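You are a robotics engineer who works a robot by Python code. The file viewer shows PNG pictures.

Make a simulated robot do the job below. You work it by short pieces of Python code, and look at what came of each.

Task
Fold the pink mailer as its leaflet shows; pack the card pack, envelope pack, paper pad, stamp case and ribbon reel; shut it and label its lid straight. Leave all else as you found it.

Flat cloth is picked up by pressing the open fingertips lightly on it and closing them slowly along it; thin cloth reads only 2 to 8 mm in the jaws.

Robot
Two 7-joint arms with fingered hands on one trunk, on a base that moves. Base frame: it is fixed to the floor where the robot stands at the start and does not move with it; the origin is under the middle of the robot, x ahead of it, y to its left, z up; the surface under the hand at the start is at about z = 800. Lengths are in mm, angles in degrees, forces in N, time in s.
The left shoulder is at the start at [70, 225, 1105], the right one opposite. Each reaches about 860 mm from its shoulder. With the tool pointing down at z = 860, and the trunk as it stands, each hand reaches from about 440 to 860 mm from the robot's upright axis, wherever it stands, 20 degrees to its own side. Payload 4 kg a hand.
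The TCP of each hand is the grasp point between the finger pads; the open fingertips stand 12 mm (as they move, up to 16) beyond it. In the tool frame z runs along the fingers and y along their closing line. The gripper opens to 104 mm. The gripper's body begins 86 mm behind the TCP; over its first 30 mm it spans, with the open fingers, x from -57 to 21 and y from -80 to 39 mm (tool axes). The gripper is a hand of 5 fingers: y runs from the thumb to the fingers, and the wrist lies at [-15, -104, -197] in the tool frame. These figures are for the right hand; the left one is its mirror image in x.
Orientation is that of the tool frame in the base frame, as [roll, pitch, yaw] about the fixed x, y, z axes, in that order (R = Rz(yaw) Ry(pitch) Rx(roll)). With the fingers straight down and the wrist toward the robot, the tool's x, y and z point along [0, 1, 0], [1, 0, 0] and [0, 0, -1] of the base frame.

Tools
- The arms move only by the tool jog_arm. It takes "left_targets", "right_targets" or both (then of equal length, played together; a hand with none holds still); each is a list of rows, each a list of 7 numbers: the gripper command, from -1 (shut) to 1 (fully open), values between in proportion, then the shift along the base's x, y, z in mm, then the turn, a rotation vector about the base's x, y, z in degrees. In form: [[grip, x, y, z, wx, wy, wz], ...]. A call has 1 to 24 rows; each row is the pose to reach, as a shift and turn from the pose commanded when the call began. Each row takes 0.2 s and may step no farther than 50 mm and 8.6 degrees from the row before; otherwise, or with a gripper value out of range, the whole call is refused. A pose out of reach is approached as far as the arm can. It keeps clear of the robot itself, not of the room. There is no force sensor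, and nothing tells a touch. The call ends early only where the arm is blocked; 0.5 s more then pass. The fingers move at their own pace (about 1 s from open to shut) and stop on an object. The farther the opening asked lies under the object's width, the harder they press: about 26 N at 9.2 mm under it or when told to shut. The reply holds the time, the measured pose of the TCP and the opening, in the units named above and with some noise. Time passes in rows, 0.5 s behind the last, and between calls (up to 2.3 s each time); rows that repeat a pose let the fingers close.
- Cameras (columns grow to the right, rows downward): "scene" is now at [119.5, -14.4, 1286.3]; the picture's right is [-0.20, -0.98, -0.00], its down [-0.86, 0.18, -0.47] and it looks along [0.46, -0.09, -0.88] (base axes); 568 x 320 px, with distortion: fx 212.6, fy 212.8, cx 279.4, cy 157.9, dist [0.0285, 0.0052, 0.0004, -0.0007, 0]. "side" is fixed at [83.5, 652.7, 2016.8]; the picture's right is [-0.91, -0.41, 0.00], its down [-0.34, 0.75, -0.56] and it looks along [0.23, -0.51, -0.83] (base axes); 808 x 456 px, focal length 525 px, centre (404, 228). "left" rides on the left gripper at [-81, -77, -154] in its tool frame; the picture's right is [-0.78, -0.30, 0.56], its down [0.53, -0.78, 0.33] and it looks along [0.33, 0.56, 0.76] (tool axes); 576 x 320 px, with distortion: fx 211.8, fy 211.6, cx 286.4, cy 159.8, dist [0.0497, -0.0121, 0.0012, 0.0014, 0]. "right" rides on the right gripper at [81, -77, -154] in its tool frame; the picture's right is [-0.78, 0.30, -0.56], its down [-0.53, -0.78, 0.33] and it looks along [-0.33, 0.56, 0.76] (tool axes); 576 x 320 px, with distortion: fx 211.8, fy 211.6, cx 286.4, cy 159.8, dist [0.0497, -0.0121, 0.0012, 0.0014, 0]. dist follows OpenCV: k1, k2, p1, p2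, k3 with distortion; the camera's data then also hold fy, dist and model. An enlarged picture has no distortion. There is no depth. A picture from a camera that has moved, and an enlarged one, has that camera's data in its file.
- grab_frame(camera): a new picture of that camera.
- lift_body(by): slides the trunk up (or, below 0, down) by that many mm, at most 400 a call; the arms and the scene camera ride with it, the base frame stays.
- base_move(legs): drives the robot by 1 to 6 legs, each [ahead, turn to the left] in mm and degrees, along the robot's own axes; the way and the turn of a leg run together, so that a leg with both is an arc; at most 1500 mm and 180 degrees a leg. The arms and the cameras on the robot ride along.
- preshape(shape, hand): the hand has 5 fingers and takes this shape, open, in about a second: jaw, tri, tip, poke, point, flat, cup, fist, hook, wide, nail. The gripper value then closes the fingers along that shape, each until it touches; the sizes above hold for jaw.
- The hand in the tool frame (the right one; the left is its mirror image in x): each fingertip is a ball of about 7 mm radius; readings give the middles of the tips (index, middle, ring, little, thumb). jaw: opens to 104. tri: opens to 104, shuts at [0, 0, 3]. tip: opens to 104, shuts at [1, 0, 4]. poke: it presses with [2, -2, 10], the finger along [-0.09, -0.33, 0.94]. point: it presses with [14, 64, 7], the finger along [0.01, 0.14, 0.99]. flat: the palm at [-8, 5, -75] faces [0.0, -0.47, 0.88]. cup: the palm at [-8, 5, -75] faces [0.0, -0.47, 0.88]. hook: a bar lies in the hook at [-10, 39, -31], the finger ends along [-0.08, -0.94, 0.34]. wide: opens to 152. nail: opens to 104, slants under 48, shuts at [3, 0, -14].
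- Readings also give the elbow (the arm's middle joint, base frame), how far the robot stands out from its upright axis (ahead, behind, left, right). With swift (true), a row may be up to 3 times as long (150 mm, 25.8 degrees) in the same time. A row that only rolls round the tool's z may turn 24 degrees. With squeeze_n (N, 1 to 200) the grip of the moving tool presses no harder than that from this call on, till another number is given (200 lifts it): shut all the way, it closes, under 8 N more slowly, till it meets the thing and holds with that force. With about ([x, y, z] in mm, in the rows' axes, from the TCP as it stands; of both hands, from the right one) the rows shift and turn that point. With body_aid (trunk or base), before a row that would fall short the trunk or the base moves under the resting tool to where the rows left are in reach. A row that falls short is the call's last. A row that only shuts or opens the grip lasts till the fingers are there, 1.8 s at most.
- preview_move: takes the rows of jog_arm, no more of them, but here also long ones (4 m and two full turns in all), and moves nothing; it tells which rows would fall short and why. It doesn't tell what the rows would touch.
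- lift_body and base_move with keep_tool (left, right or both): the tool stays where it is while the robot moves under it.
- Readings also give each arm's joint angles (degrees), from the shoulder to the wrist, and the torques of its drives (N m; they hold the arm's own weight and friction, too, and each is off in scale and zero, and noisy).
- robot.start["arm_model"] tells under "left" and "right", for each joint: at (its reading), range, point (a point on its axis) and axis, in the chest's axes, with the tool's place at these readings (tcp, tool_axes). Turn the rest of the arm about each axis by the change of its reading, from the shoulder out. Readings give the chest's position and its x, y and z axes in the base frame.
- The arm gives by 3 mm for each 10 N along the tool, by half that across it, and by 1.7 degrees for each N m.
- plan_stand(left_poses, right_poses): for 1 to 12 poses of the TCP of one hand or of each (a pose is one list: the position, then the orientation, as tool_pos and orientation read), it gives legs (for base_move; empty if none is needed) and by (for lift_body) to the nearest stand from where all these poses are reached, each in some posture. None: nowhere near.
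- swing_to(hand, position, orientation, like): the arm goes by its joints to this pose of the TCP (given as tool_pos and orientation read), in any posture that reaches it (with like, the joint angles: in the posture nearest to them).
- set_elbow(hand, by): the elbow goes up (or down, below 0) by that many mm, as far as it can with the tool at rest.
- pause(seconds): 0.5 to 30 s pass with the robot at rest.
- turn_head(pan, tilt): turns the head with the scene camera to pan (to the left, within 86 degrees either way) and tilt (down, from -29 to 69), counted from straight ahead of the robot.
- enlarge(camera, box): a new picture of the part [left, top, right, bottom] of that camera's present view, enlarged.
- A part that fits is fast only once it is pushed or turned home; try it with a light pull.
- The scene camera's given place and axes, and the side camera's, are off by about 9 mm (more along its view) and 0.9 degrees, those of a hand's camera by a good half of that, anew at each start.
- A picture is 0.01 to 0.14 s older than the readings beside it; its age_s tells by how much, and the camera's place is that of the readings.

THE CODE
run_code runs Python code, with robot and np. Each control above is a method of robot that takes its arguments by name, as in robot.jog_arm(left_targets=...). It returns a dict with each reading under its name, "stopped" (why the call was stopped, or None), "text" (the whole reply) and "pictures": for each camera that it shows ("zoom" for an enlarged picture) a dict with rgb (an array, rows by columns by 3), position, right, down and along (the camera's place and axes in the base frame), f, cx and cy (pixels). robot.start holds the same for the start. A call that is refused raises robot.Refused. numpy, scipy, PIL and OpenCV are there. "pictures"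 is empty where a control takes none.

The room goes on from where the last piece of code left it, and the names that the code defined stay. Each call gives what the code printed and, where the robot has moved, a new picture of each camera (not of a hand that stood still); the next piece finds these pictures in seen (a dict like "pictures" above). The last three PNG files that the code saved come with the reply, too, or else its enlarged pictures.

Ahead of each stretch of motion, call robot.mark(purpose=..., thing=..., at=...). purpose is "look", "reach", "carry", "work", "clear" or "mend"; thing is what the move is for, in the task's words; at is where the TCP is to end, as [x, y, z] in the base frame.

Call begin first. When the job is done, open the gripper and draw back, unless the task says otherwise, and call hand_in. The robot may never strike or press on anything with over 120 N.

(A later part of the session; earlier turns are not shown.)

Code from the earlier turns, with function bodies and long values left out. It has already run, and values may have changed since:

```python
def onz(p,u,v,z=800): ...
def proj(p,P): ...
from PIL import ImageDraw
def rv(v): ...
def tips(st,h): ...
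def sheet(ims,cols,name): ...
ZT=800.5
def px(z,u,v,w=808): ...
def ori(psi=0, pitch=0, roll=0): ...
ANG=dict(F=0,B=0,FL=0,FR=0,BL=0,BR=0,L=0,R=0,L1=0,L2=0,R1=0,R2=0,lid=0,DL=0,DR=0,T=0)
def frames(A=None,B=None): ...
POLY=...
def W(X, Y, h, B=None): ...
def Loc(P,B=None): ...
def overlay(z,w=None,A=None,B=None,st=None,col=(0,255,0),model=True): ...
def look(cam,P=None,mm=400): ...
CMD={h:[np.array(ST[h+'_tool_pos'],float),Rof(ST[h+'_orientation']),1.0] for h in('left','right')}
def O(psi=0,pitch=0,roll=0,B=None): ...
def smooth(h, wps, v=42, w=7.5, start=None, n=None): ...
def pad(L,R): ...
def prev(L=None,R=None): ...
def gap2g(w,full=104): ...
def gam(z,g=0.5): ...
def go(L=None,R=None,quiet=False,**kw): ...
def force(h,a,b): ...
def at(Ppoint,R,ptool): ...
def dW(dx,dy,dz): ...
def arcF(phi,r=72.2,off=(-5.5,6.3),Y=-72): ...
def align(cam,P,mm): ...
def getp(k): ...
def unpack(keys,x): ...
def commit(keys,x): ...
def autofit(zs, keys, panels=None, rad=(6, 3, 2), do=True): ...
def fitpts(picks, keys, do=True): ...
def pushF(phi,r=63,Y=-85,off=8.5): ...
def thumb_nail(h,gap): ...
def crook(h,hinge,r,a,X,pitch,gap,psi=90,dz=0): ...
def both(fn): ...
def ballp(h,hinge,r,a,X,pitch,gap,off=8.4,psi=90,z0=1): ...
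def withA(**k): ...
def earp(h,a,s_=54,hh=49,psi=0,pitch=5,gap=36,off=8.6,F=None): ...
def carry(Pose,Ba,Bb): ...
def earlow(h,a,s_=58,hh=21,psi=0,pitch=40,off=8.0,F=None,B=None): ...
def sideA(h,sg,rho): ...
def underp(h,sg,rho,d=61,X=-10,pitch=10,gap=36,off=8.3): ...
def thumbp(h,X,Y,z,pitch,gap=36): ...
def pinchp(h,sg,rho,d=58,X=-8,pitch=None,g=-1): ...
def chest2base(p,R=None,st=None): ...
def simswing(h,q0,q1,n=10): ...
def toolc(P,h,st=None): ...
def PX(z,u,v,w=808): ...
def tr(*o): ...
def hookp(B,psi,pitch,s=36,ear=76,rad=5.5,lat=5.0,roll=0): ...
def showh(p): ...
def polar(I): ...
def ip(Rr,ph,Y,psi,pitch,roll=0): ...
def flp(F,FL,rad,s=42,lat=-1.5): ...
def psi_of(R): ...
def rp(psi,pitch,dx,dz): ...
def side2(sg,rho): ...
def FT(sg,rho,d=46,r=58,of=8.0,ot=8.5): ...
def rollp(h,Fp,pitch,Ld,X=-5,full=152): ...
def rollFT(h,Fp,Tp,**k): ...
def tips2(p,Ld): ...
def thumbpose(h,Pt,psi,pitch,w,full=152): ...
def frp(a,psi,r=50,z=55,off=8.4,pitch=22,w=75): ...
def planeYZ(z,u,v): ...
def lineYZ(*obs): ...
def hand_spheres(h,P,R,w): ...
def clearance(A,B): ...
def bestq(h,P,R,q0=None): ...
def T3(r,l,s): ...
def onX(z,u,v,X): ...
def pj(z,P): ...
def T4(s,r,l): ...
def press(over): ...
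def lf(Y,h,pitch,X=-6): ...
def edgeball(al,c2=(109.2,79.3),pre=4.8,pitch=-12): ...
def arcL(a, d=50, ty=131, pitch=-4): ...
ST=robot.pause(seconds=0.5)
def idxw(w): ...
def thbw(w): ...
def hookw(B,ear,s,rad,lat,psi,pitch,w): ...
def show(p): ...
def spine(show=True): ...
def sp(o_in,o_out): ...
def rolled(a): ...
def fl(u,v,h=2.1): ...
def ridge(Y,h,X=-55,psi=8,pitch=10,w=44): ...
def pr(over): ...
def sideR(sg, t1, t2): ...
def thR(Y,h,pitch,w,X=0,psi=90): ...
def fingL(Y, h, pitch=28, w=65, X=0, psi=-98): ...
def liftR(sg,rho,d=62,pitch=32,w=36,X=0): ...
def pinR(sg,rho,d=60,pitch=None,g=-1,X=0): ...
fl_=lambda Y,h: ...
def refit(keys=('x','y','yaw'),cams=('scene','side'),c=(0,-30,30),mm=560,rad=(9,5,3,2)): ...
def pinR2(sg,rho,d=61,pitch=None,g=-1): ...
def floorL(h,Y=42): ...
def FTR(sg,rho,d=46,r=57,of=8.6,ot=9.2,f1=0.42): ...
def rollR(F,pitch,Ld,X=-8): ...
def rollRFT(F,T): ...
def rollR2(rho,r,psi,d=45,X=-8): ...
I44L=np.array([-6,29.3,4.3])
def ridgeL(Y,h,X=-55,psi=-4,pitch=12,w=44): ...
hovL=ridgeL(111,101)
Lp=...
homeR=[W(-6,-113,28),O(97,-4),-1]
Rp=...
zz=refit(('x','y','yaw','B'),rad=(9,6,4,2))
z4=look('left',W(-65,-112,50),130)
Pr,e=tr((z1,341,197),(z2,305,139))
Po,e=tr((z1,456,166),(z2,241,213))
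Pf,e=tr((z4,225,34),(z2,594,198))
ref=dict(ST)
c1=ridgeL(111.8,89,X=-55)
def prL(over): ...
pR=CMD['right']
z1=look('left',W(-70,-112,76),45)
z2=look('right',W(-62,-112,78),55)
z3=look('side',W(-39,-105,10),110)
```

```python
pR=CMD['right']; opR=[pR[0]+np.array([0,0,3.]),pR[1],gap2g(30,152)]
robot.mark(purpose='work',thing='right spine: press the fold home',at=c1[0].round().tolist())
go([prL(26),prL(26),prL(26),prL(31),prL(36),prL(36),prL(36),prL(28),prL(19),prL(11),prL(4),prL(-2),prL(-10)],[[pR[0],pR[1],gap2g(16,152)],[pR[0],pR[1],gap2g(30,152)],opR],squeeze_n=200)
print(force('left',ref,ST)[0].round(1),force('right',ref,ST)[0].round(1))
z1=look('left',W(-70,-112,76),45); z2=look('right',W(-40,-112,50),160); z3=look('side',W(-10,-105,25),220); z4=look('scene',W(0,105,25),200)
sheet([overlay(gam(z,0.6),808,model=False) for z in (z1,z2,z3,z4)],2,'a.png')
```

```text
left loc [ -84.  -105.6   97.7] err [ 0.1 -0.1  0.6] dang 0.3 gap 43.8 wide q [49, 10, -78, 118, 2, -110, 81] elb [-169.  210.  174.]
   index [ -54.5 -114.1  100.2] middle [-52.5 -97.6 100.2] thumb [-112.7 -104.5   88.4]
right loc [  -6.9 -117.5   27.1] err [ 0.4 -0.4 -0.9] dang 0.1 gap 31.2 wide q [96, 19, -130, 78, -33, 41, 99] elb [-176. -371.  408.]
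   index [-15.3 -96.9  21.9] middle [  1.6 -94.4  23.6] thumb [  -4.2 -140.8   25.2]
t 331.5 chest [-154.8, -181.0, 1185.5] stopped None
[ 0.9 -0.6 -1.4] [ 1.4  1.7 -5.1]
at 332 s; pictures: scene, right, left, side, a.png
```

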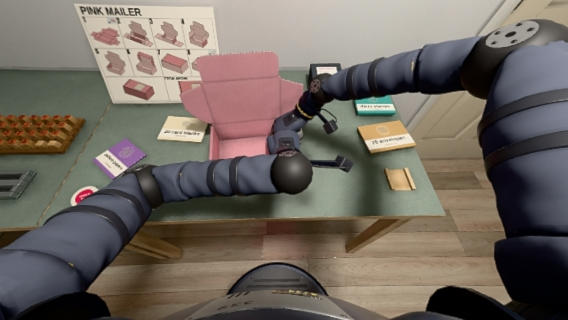

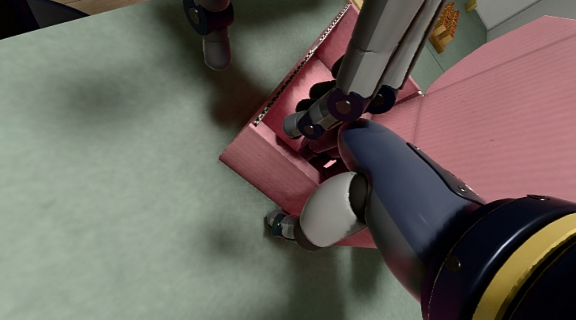

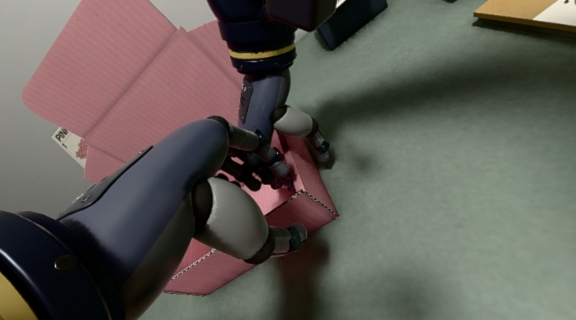

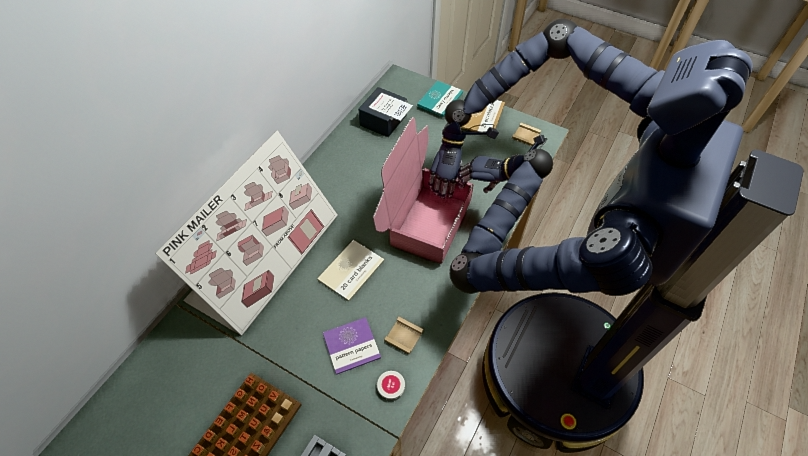

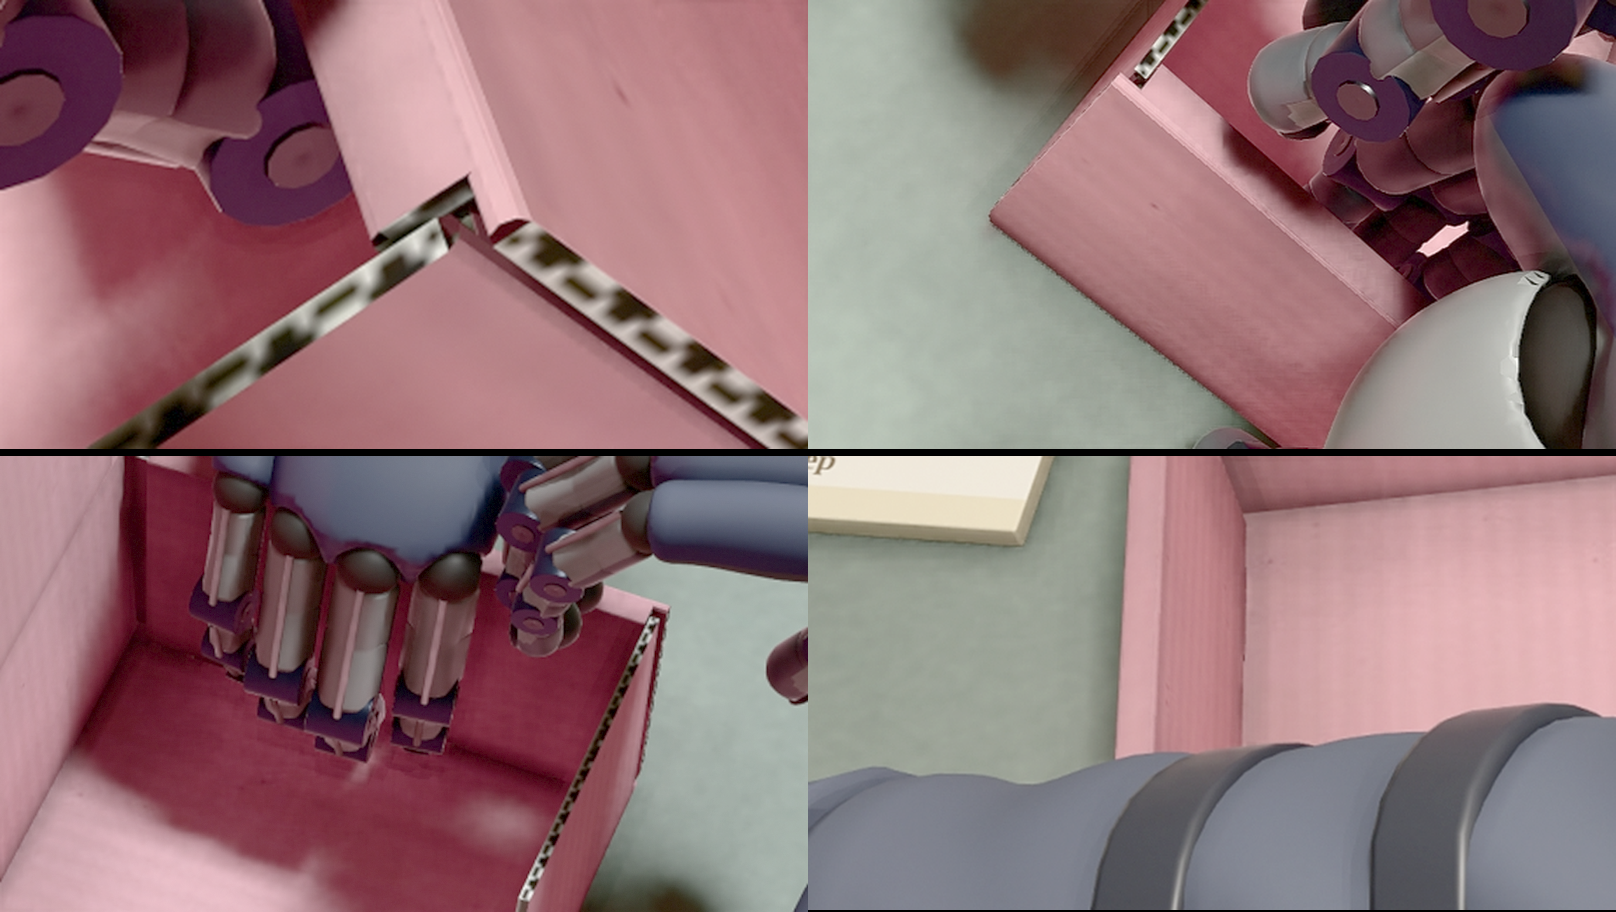

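```python
ANG.update(R=90,R1=88,R2=92,L1=86,L2=94,F=89)
G=dict(card=[502,70,806],pad=[404,257,805],reel=[272,308,810],env=[381,-619,815],stamp=[533,-630,820])
ims=[]
for k,P in G.items():
    for cam in ('scene','side'):
        z=look(cam,np.array(P,float),260 if k!='reel' else 160); globals()['z_'+k+'_'+cam]=z; ims.append(overlay(gam(z,0.85),808,model=False))
sheet(ims[:6],2,'a.png'); sheet(ims[6:],2,'b.png')
```

```text
at 332 s; pictures: a.png, b.png
```

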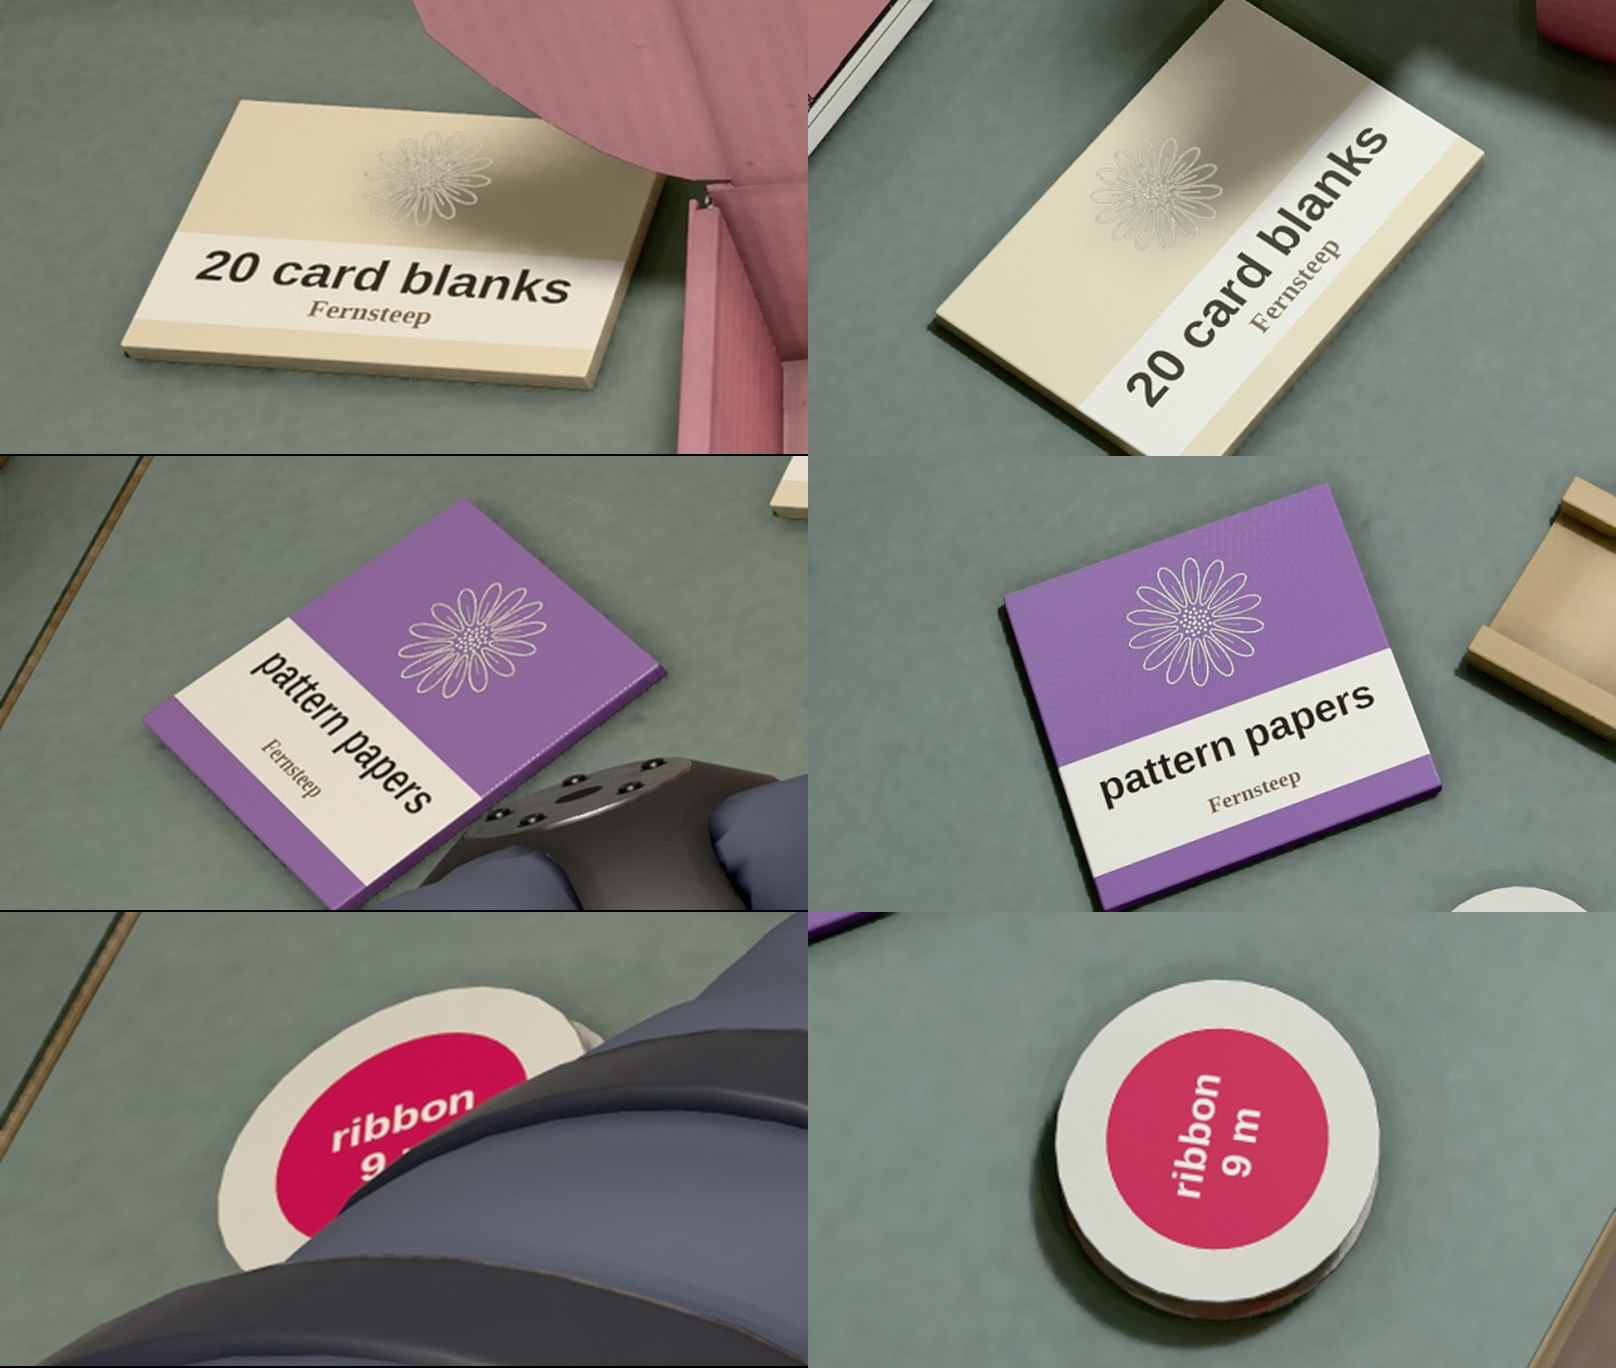

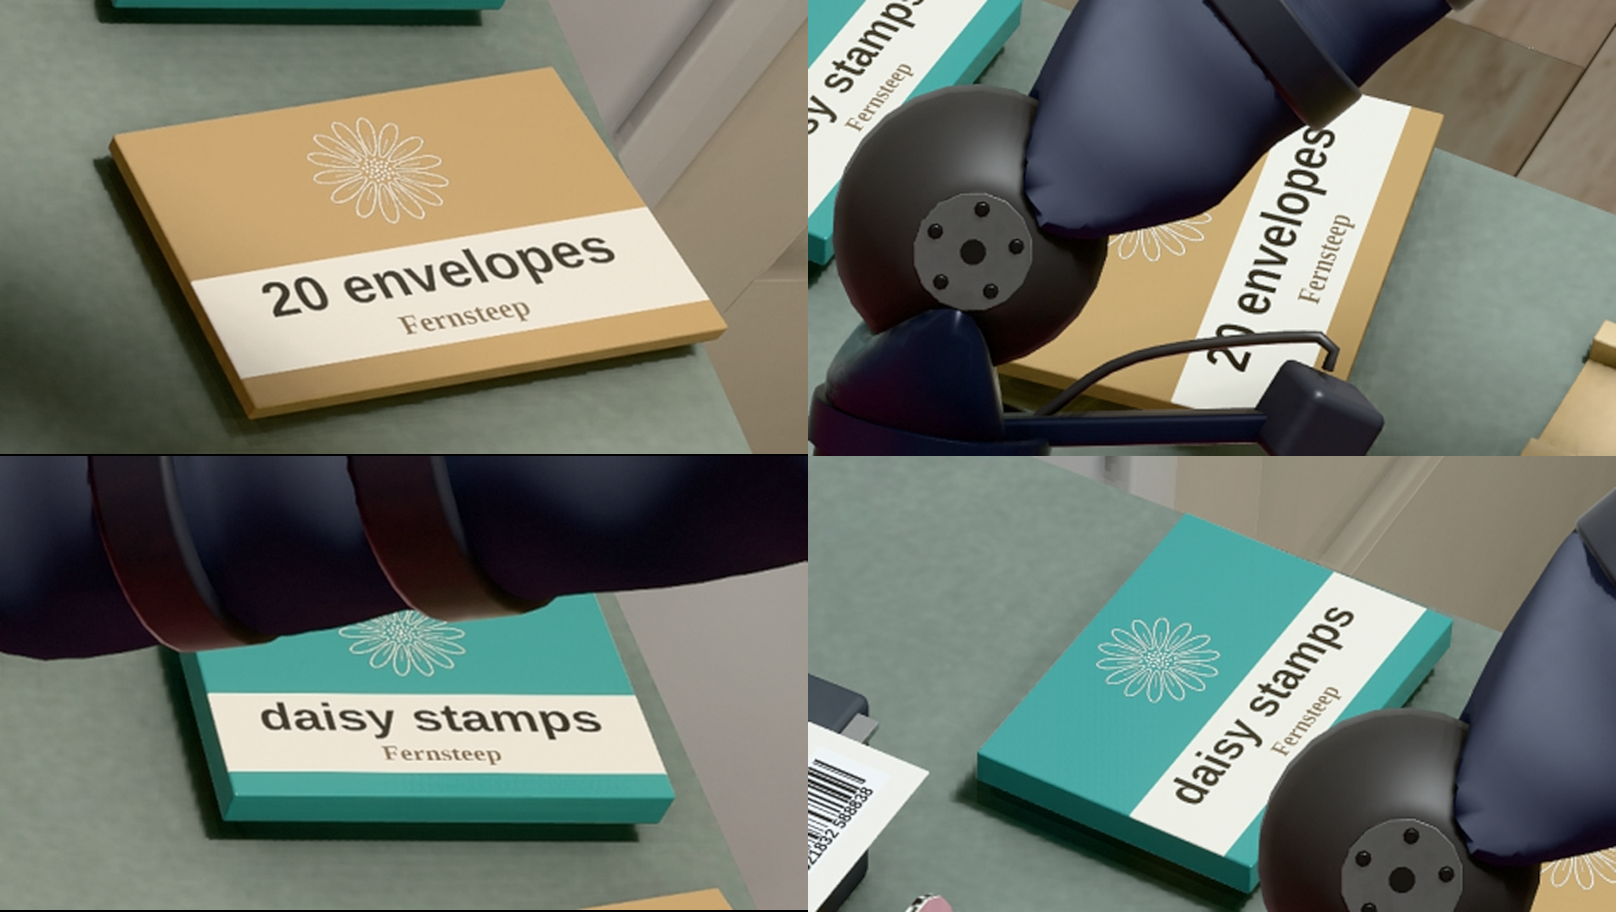

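```python
def T2(k,a,b):
    P,e=tr((globals()['z_'+k+'_scene'],*a),(globals()['z_'+k+'_side'],*b)); print(k,P.round(1),np.round(e,1)); return P
c_a=T2('card',(241,100),(936-808,315)); c_b=T2('card',(588,376),(1484-808,152))
z=z_card_scene
def on(z,u,v,zz): return onz(z,*px(z,u,v)[1:],zz)
for p in [(241,100),(121,346),(588,376)]: print(on(z,*p,806.8).round(1))
print('bottom',on(z,592,389,800.5).round(1),on(z,128,359,800.5).round(1))
z=z_card_side
for p in [(128,315),(676,152)]: print(on(z,*p,806.8).round(1))
p_a=T2('pad',(464,498-456),(1005-808,596-456)) if False else None
p_a=T2('pad',(659,664-456),(1328-808,484-456)); p_b=T2('pad',(464,498-456),(1005-808,596-456))
z=z_pad_scene
for p in [(659,208),(464,42),(143,263)]: print(on(z,*p,807).round(1))
print('bottom',on(z,667,674-456,800.5).round(1))
z=z_pad_side
for p in [(520,28),(197,140),(633,330)]: print(on(z,*p,807).round(1))
```

```text
card [568.4 133.5 805.6] [0.7 0.7]
card [435.7   7.  805.6] [0.2 0.2]
[568.  132.7 806.8]
[464.  153.4 806.8]
[435.    6.5 806.8]
bottom [434.7   7.1 800.5] [463.7 154.1 800.5]
[567.3 134.5 806.8]
[435.1   7.8 806.8]
pad [403.8 178.4 804.2] [0.6 0.6]
pad [481.3 257.8 804.2] [0.2 0.2]
[402.4 176.5 807. ]
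[479.1 255.6 807. ]
[399.6 332.1 807. ]
bottom [403.  177.3 800.5]
[402.5 179.8 807. ]
[480.2 258.8 807. ]
[323.  257.7 807. ]
at 332 s; pictures: none, as the robot has not moved
```

```python
CARDc=np.array([501.6,70.2]); CARDpsi=-11.1
ENVc=np.array([380.9,-619.0]); ENVpsi=4.6
def gp(c,psi,h,w,pitch=0,roll=0,xo=0):
    R=ori(psi,pitch,roll); return [np.array([c[0],c[1],ZT+h])-R@np.array([xo,0,0.]),R,gap2g(w,152)]
aL=gp(CARDc,CARDpsi,48,120,1,7,1.5)
pL=CMD['left']; pR=CMD['right']
Lp=smooth('left',[[pL[0]+dW(-14,22,22),None,None],[W(-70,60,125),ori(-6,6,3),gap2g(80,152)],[np.array([385,75,ZT+112]),ori(-9,3,6),gap2g(112,152)],[aL[0]+[-22,2,22],aL[1],aL[2]],aL],v=44)
aR=gp(ENVc,ENVpsi,75,128,0,0,-8)
Rp=[pR]*2+smooth('right',[[W(-8,-117,98),O(94,-2),gap2g(40,152)],[W(-12,-175,132),O(72,2),gap2g(60,152)],[W(-5,-330,130),O(32,2),gap2g(105,152)],[aR[0]+[0,25,22],ori(ENVpsi+6),aR[2]],aR],v=42,w=7.8)
print(len(Lp),len(Rp))
L_,R_=pad(Lp,Rp)
print([clearance(hand_spheres('left',a[0],a[1],(a[2]+1)*76),hand_spheres('right',b[0],b[1],(b[2]+1)*76))[0] for a,b in zip(L_,R_)])
def panel_pts(keys,step=8):
    from matplotlib.path import Path
    out=[]; T=frames()
    for k in keys:
        pl=np.array(POLY[k]); g=np.array([(x,y) for x in np.arange(pl[:,0].min(),pl[:,0].max()+1,step) for y in np.arange(pl[:,1].min(),pl[:,1].max()+1,step)])
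        g=g[Path(pl).contains_points(g)]
        e=np.concatenate([np.linspace(a,b,max(2,int(np.linalg.norm(b-a)/4))) for a,b in zip(pl,np.roll(pl,-1,0))])
        g=np.r_[g,e]; out.append((T[k]@np.c_[g,-np.ones(len(g)),np.ones(len(g))].T).T[:,:3])
    P=np.concatenate(out); return np.c_[P,np.ones(len(P))]
try: LID=panel_pts(['lid','DL','DR','T','B','F','L1','R1'])
except Exception as e:
    print(e)
    import cv2
    def panel_pts(keys,step=8):
        out=[]; T=frames()
        for k in keys:
            pl=np.array(POLY[k],float); g=np.array([(x,y) for x in np.arange(pl[:,0].min(),pl[:,0].max()+1,step) for y in np.arange(pl[:,1].min(),pl[:,1].max()+1,step)])
            g=g[[cv2.pointPolygonTest(pl.astype(np.float32),(float(x),float(y)),False)>=0 for x,y in g]]
            e=np.concatenate([np.linspace(a,b,max(2,int(np.linalg.norm(b-a)/4))) for a,b in zip(pl,np.roll(pl,-1,0))])
            g=np.r_[g.reshape(-1,2),e]; out.append((T[k]@np.c_[g,-np.ones(len(g)),np.ones(len(g))].T).T[:,:3])
        P=np.concatenate(out); return np.c_[P,np.ones(len(P))]
    LID=panel_pts(['lid','DL','DR','T','B','F','L1','R1'])
def clr(h,path,obs=None): return [float(clearance(hand_spheres(h,a[0],a[1],max((a[2]+1)*76,0)),LID if obs is None else obs)[0]) for a in path]
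print(clr('left',Lp+[gp(CARDc,CARDpsi,9,120,1,7,1.5)])); print(clr('right',Rp))
r=prev(Lp,Rp)
```

```text
14 16
[np.float64(30.7), np.float64(35.1), np.float64(49.9), np.float64(79.0), np.float64(122.8), np.float64(183.2), np.float64(229.5), np.float64(278.2), np.float64(326.0), np.float64(364.6), np.float64(390.7), np.float64(411.7), np.float64(432.1), np.float64(451.7), np.float64(463.6), np.float64(476.6)]
No module named 'matplotlib'
[37.8, 42.1, 47.6, 51.9, 48.7, 40.7, 40.6, 47.2, 40.0, 38.2, 31.4, 25.5, 27.0, 27.2, 27.9]
[15.3, 15.3, 9.3, 20.1, 30.1, 39.0, 36.8, 36.2, 52.9, 74.5, 92.6, 117.9, 149.3, 186.2, 224.7, 243.7]
right hand would fall short: row 13, 14, 15, 16 (row 13: joint 3, 7 at its end (1 is at the shoulder); short by 31.0 mm and 8.0 degrees; another posture of the arm reaches the last pose; with body_aid the robot looks for a place from which the rows are in reach)
left fingertips at the last pose, as now bent (base frame): [[529.0, 58.0, 844.0], [533.0, 74.0, 846.0], [536.0, 89.0, 852.0], [540.0, 102.0, 866.0], [472.0, 75.0, 845.0]]
right fingertips at the last pose, as now bent (base frame): [[402.0, -603.0, 871.0], [403.0, -620.0, 873.0], [405.0, -636.0, 876.0], [409.0, -652.0, 888.0], [357.0, -613.0, 872.0]]
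at 332 s; pictures: scene, side
```

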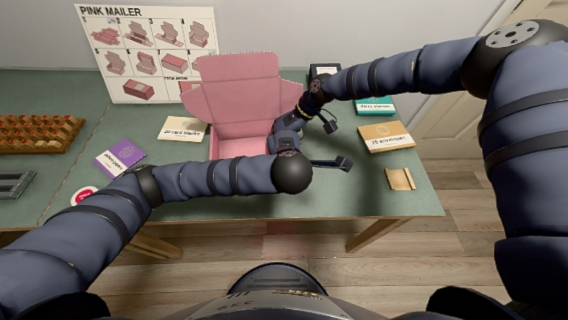

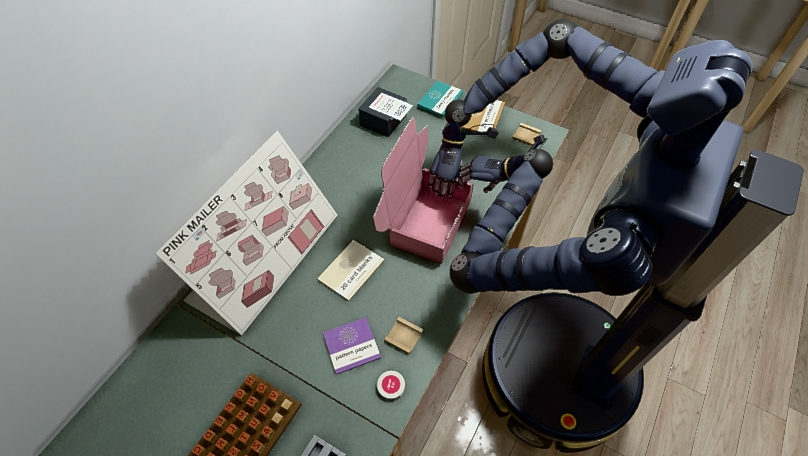

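```python
for pit,ym,psm in [(22,-250,62),(30,-260,55),(22,-330,50)]:
    Rp=[pR]*2+smooth('right',[[W(-8,-117,100),O(95,2),gap2g(40,152)],[W(-15,-170,128),O(84,pit*0.7),gap2g(55,152)],[W(-25,ym,125),O(psm,pit),gap2g(80,152)],[W(-5,-390,112),O(22,pit*0.6),gap2g(115,152)],aR],v=42,w=7.8)
    print(pit,ym,len(Rp),min(clr('right',Rp))); r=prev(None,Rp)
```

```text
22 -250 18 9.0
every row is in reach
right fingertips at the last pose, as now bent (base frame): [[402.0, -603.0, 871.0], [403.0, -620.0, 873.0], [405.0, -636.0, 876.0], [409.0, -652.0, 888.0], [357.0, -613.0, 872.0]]
30 -260 19 8.6
every row is in reach
right fingertips at the last pose, as now bent (base frame): [[402.0, -603.0, 871.0], [403.0, -620.0, 873.0], [405.0, -636.0, 876.0], [409.0, -652.0, 888.0], [357.0, -613.0, 872.0]]
22 -330 18 8.9
every row is in reach
right fingertips at the last pose, as now bent (base frame): [[402.0, -603.0, 871.0], [403.0, -620.0, 873.0], [405.0, -636.0, 876.0], [409.0, -652.0, 888.0], [357.0, -613.0, 872.0]]
at 332 s; pictures: scene, side
```

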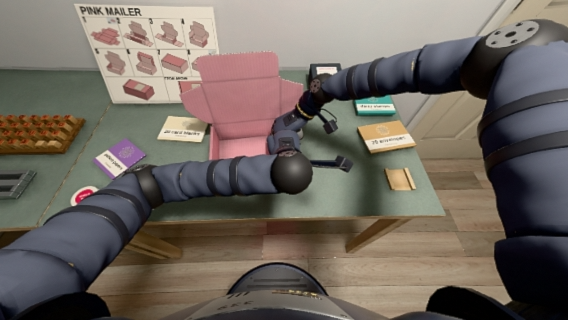

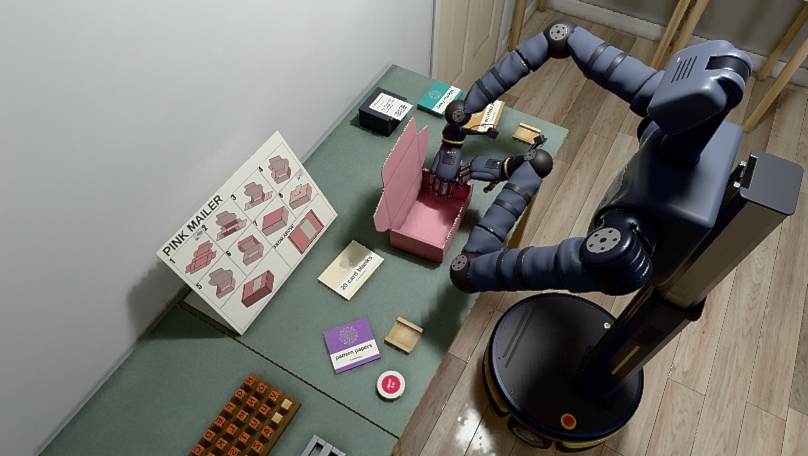

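```python
pit,ym,psm=22,-250,62
Rp=[pR]*2+smooth('right',[[W(-8,-115,100),O(95,2),gap2g(40,152)],[W(-15,-170,128),O(84,pit*0.7),gap2g(55,152)],[W(-25,ym,125),O(psm,pit),gap2g(80,152)],[W(-5,-390,112),O(22,pit*0.6),gap2g(115,152)],aR],v=42,w=7.8)
robot.mark(purpose='reach',thing='card pack (left hand), envelope pack (right hand)',at=aL[0].round().tolist())
go(Lp,Rp)
print(ST['left_fingertips'],ST['right_fingertips'])
def quad(c,psi,a,b,z):
    R=rv([0,0,psi]); return np.array([np.r_[c,z]+R@np.array([sx*a/2,sy*b/2,0]) for sx,sy in((1,1),(1,-1),(-1,-1),(-1,1))])
def draw(z,Qs,st=None,w=808,g=0.8,model=False):
    I=overlay(gam(z,g),w,st=st,model=model); sc=I.width/z['rgb'].shape[1]; D=ImageDraw.Draw(I)
    for Q in Qs:
        uv=(proj(z,np.r_[Q,Q[:1]])+.5)*sc-.5; D.line([tuple(a) for a in uv],fill=(255,255,0))
    return I
Qc=quad(CARDc,CARDpsi,106.2,149.4,806.6); Qe=quad(ENVc,ENVpsi,112,159,817)
zl=look('left',np.r_[CARDc,806],260); zr=look('right',np.r_[ENVc,815],260); zd=look('side',np.r_[CARDc,830],300); zs=look('side',np.r_[ENVc,830],300)
sheet([draw(zl,[Qc],ST),draw(zr,[Qe],ST),draw(zd,[Qc],ST),draw(zs,[Qe],ST)],2,'a.png')
```

```text
left loc [138.6 225.5  46.9] err [-1.3 -0.  -0.9] dang 0.4 gap 119.7 wide q [50, 51, -58, 91, 40, -60, 33] elb [-217.  428.  254.]
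   index [201.5 206.8  48.7] middle [206.9 222.6  49.6] thumb [ 72.9 239.2  47.5]
right loc [   7.4 -451.4   75.4] err [0.9 0.6 0.4] dang 0.1 gap 129.2 wide q [23, 33, 1, 95, -141, 82, 172] elb [-377. -439.  137.]
   index [  77.  -440.5   80.2] middle [  77.9 -458.2   79.4] thumb [ -62.8 -455.8   81.4]
t 339.1 chest [-154.8, -181.0, 1185.6] stopped None
[[-5.3, 65.4, -1.4], [11.2, 67.5, -0.3], [26.9, 67.0, -3.8], [42.9, 64.6, -24.6], [0.3, -67.1, -1.6]] [[6.5, 70.1, -4.8], [-11.2, 69.9, -4.0], [-28.2, 70.7, -7.5], [-43.5, 67.8, -27.8], [-0.1, -70.4, -6.0]]
at 339 s; pictures: scene, right, left, side, a.png
```

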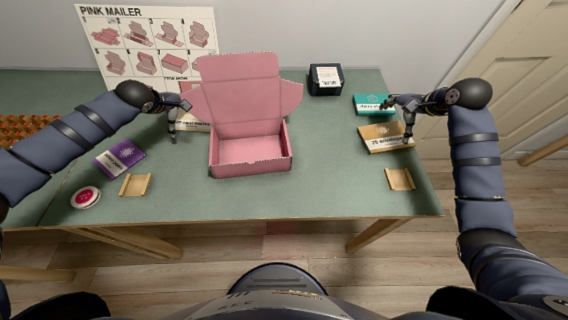

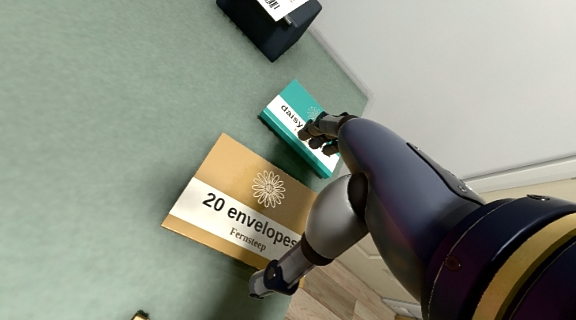

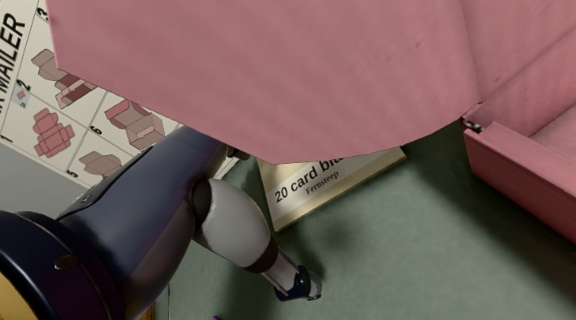

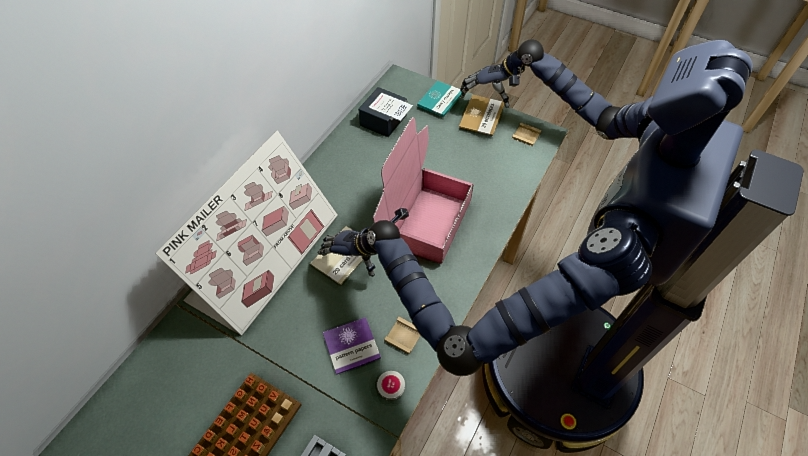

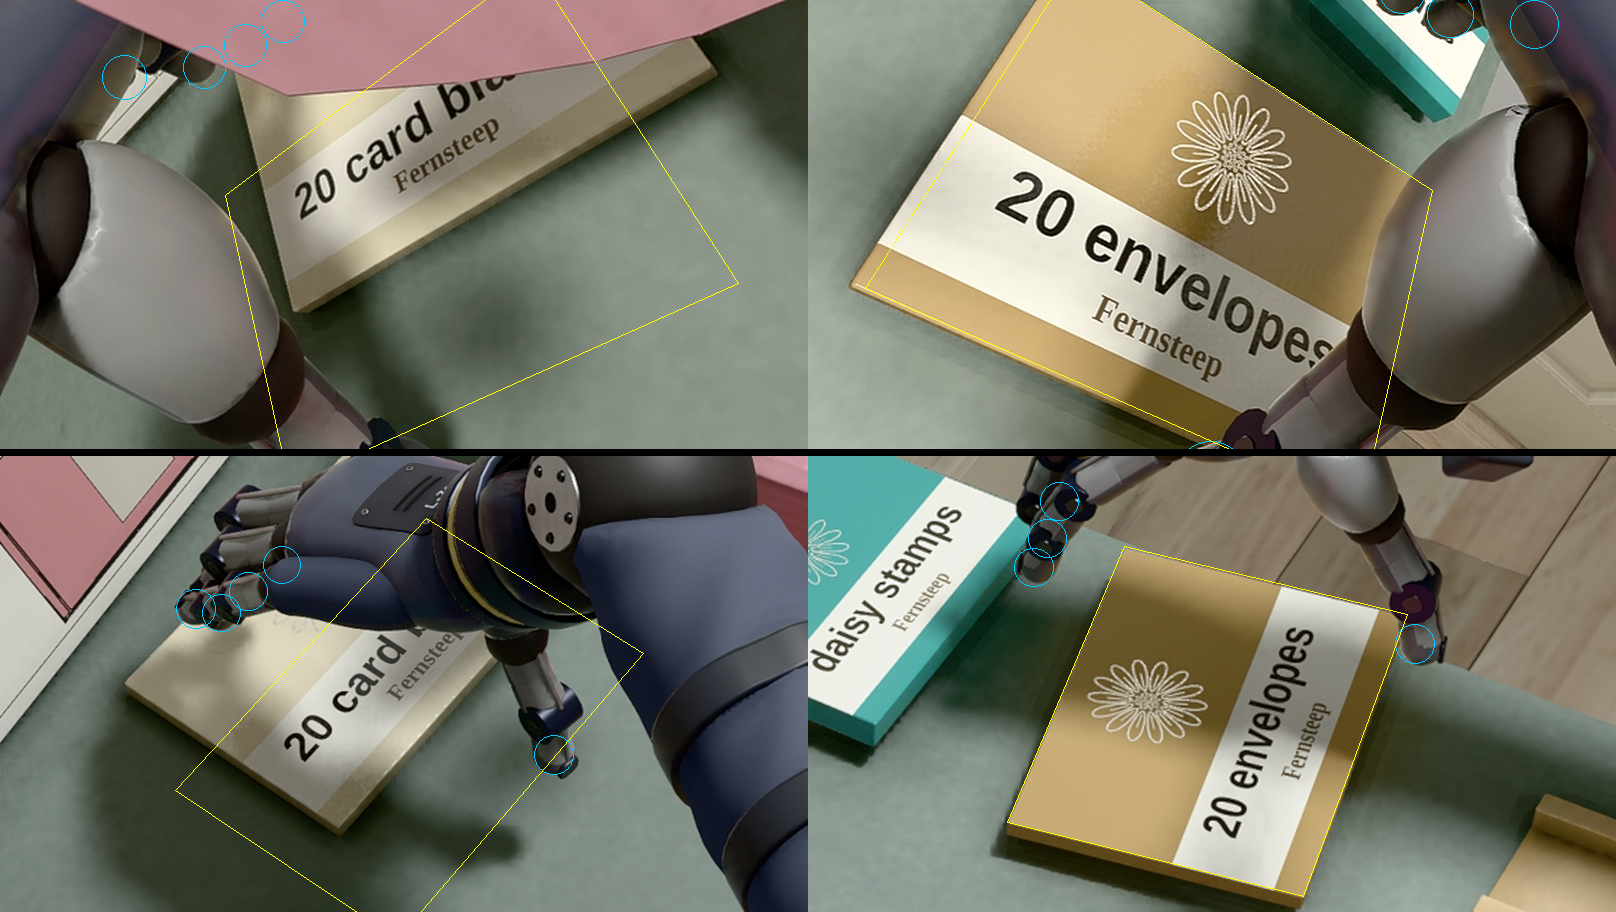

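```python
print(ST['text'][:1800])
z1=look('side',np.array([560,80,806.]),520); z2=look('scene',np.array([560,80,806.]),420)
Qp=np.array([[481,257.8,806],[403.5,178.4,806],[324.5,256,806],[402,334,806.]])
sheet([draw(z1,[Qc,Qp],ST,model=True),draw(z2,[Qc,Qp],ST,model=True),overlay(z_card_side,808,model=False),overlay(look('side',np.array([502,70,806.]),260),808,model=False)],2,'a.png')
print(CARDc,Qc)
```

```text
time_s: 339.1
left_tool_pos: [500.0, 68.7, 847.4]
left_orientation: [179.1, -7.1, 79.4]
left_finger_gap: 119.7
left_shape: wide
left_fingertips: [[-5.3, 65.4, -1.4], [11.2, 67.5, -0.3], [26.9, 67.0, -3.8], [42.9, 64.6, -24.6], [0.3, -67.1, -1.6]]
left_joint angles: [50.3, 51.1, -58.2, 90.9, 40.4, -59.9, 33.3]
left_joint torques: [14.78, 5.1, 7.24, 2.59, -0.37, 0.56, 0.03]
left_elbow: [140.5, 264.4, 1054.7]
right_tool_pos: [381.1, -610.4, 875.9]
right_orientation: [180.0, -0.1, 94.6]
right_finger_gap: 129.2
right_shape: wide
right_fingertips: [[6.5, 70.1, -4.8], [-11.2, 69.9, -4.0], [-28.2, 70.7, -7.5], [-43.5, 67.8, -27.8], [-0.1, -70.4, -6.0]]
right_joint angles: [23.1, 33.1, 1.1, 95.4, -140.6, 81.5, 172.5]
right_joint torques: [13.18, 7.46, 3.82, 5.63, 0.21, -0.74, 0.02]
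right_elbow: [-3.1, -605.2, 937.1]
left joints allow a turn about the tool's z of: [110.0, -140.0]
right joints allow a turn about the tool's z of: [10.0, -130.0]
trunk travel left (down, up): [-682.0, 258.0]
robot x, y, heading: [-156.4, -181.3, -6.2]
stands out: [707.0, 270.0, 549.0, 471.0]
chest position: [-154.8, -181.0, 1185.6]
chest axes: [[0.9942, -0.1072, -0.0002], [0.1072, 0.9942, 0.0], [0.0002, 0.0, 1.0]]
head pan, tilt: [-0.1, 57.0]
[501.6  70.2] [[568.09 133.28 806.6 ]
 [539.33 -13.33 806.6 ]
 [435.11   7.12 806.6 ]
 [463.87 153.73 806.6 ]]
at 339 s; pictures: a.png
```

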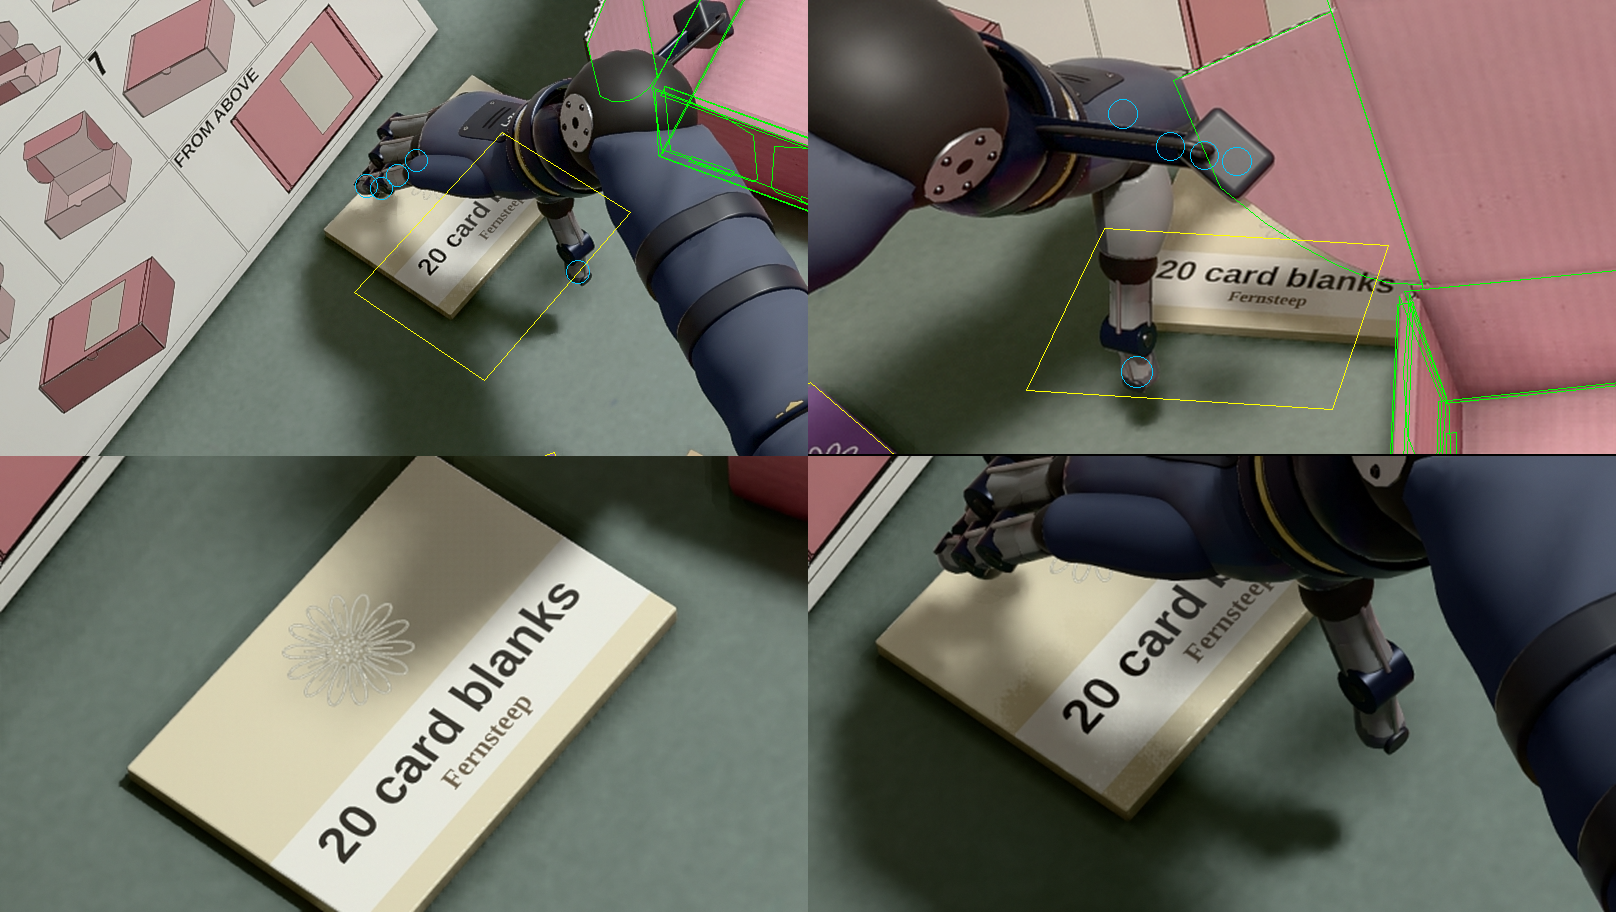

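```python
z3=look('side',np.array([502,70,806.]),260)
A_=on(z3,876-808,648-456,806.6); B_=on(z3,1129-808,806-456,806.6); print(A_.round(1),B_.round(1))
zl=look('left',np.array([500,30,806.]),230)
sheet([draw(zl,[],ST)],1,'a.png')
d=(A_-B_)[:2]; psi=np.degrees(np.arctan2(d[1],d[0])); print(np.linalg.norm(d),psi)
yv=np.array([-np.sin(np.radians(psi)),np.cos(np.radians(psi))]); C_=(A_+B_)[:2]/2-74.7*yv; print(C_)
LID=panel_pts(['lid','DL','DR','T','B','F','L1','R1','L'])
for off in (0,15,30,45,55):
    print(off,[clr('left',[gp(C_+off*yv,psi,9,120,1,ro,1.5)])[0] for ro in (7,0,-8)])
```

```text
[607.7 103.  806.6] [505.6 120.  806.6]
103.56663849322902 -9.494132781218061
[544.31  37.82]
0 [-16.6, -17.2, -20.8]
15 [-19.3, -19.8, -23.7]
30 [-21.7, -22.0, -20.5]
45 [-23.2, -24.7, -5.6]
55 [-25.6, -18.9, 4.4]
at 339 s; pictures: a.png
```

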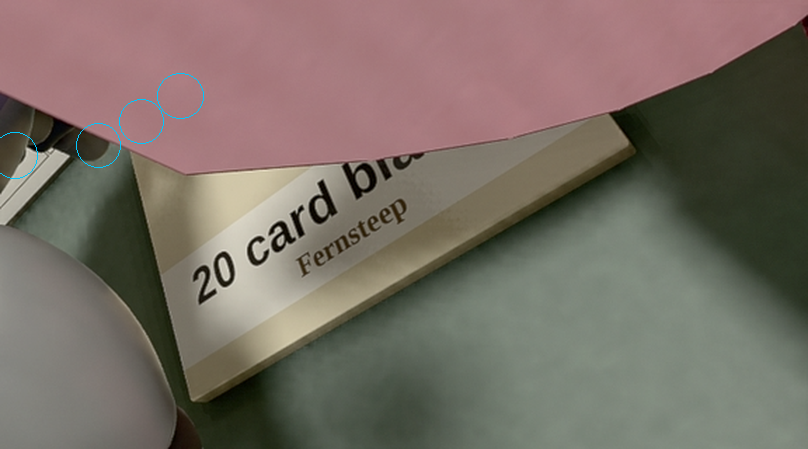

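```python
C2=on(zl,636,153,800.5); B2=on(zl,205,402,800.5); print(C2.round(1),B2.round(1),np.linalg.norm(C2-B2))
C_=np.array([544.,37.]); tgt=np.array([492.,84.])
for ps in (-40,-55,-70):
    print(ps,clr('left',[gp(C_+[0,8],ps,16,50),gp(tgt+[0,8],ps,16,50)]))
ps=-55
s0=gp(C_+[0,8],ps,32,50); s1=gp(C_+[0,8],ps,17,50); s2=gp(C_+[0,8],ps,12.5,50)
Lp=smooth('left',[gp([505,82],-30,52,85),gp([532,58],-50,42,55),s0],v=30,w=7.5)+[s1,s2]
Lp2=smooth('left',[gp(tgt+[0,8],ps,12.5,50)],v=14,start=s2)
print(clr('left',Lp+Lp2)); r=prev(Lp+Lp2,None)
```

```text
[476.7 -24.  800.5] [507.8 124.7 800.5] 151.96069658828918
-40 [7.6, 70.8]
-55 [31.3, 68.1]
-70 [56.5, 64.8]
[37.3, 42.8, 50.3, 54.4, 51.3, 44.5, 32.1, 31.3, 31.1, 42.1, 53.3, 64.6, 69.2, 69.4, 69.4]
every row is in reach
left fingertips at the last pose, as now bent (base frame): [[525.0, 35.0, 815.0], [539.0, 44.0, 813.0], [553.0, 53.0, 817.0], [564.0, 64.0, 838.0], [454.0, 147.0, 815.0]]
at 339 s; pictures: scene, side
```

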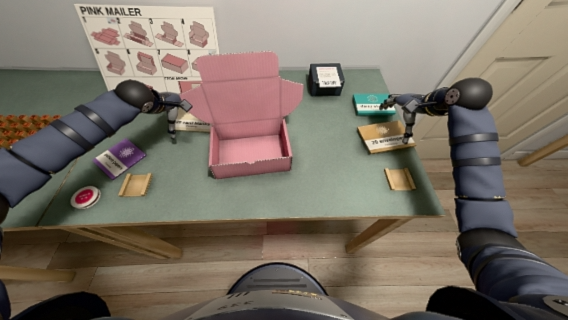

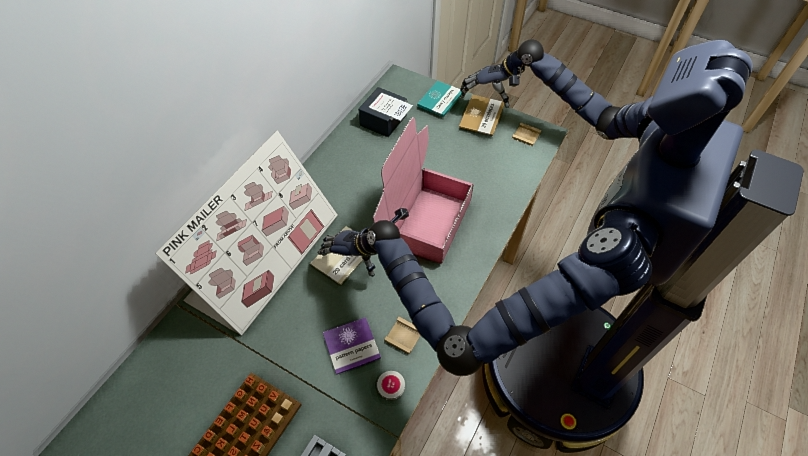

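```python
robot.mark(purpose='mend',thing='card pack, slid out from behind the lid flap',at=Lp2[-1][0].round().tolist())
up=smooth('left',[gp(tgt+[0,8],ps+4,26,58),gp(tgt+[0,4],-32,36,92),gp(tgt,-10.5,36,120,1,7,1.5)],v=20,w=7.5,start=Lp2[-1])
go(Lp+Lp2+up,None)
zl=look('left',np.r_[tgt,806],260); zd=look('side',np.r_[tgt,806],260); zs=look('scene',np.r_[tgt,806],260)
Qc=quad(tgt,-10.5,106.2,149.4,806.6)
sheet([draw(z,[Qc],ST) for z in (zl,zd,zs)],2,'a.png')
```

```text
left loc [130.6 239.7  35.6] err [-0.   0.3 -0.2] dang 0.3 gap 116.4 wide q [48, 53, -58, 92, 40, -58, 34] elb [-230.  434.  258.]
   index [190.8 221.4  34.7] middle [198.9 237.4  38.5] thumb [ 64.2 252.2  37.3]
right loc [   7.4 -450.9   75.7] err [0.8 1.1 0.7] dang 0.1 gap 129.2 wide q [23, 33, 1, 95, -141, 81, 172] elb [-376. -438.  144.]
   index [  76.9 -440.    80.5] middle [  77.8 -457.7   79.7] thumb [ -62.9 -455.3   81.7]
t 344.1 chest [-154.6, -180.3, 1189.0] stopped None
at 344 s; pictures: scene, left, side, a.png
```

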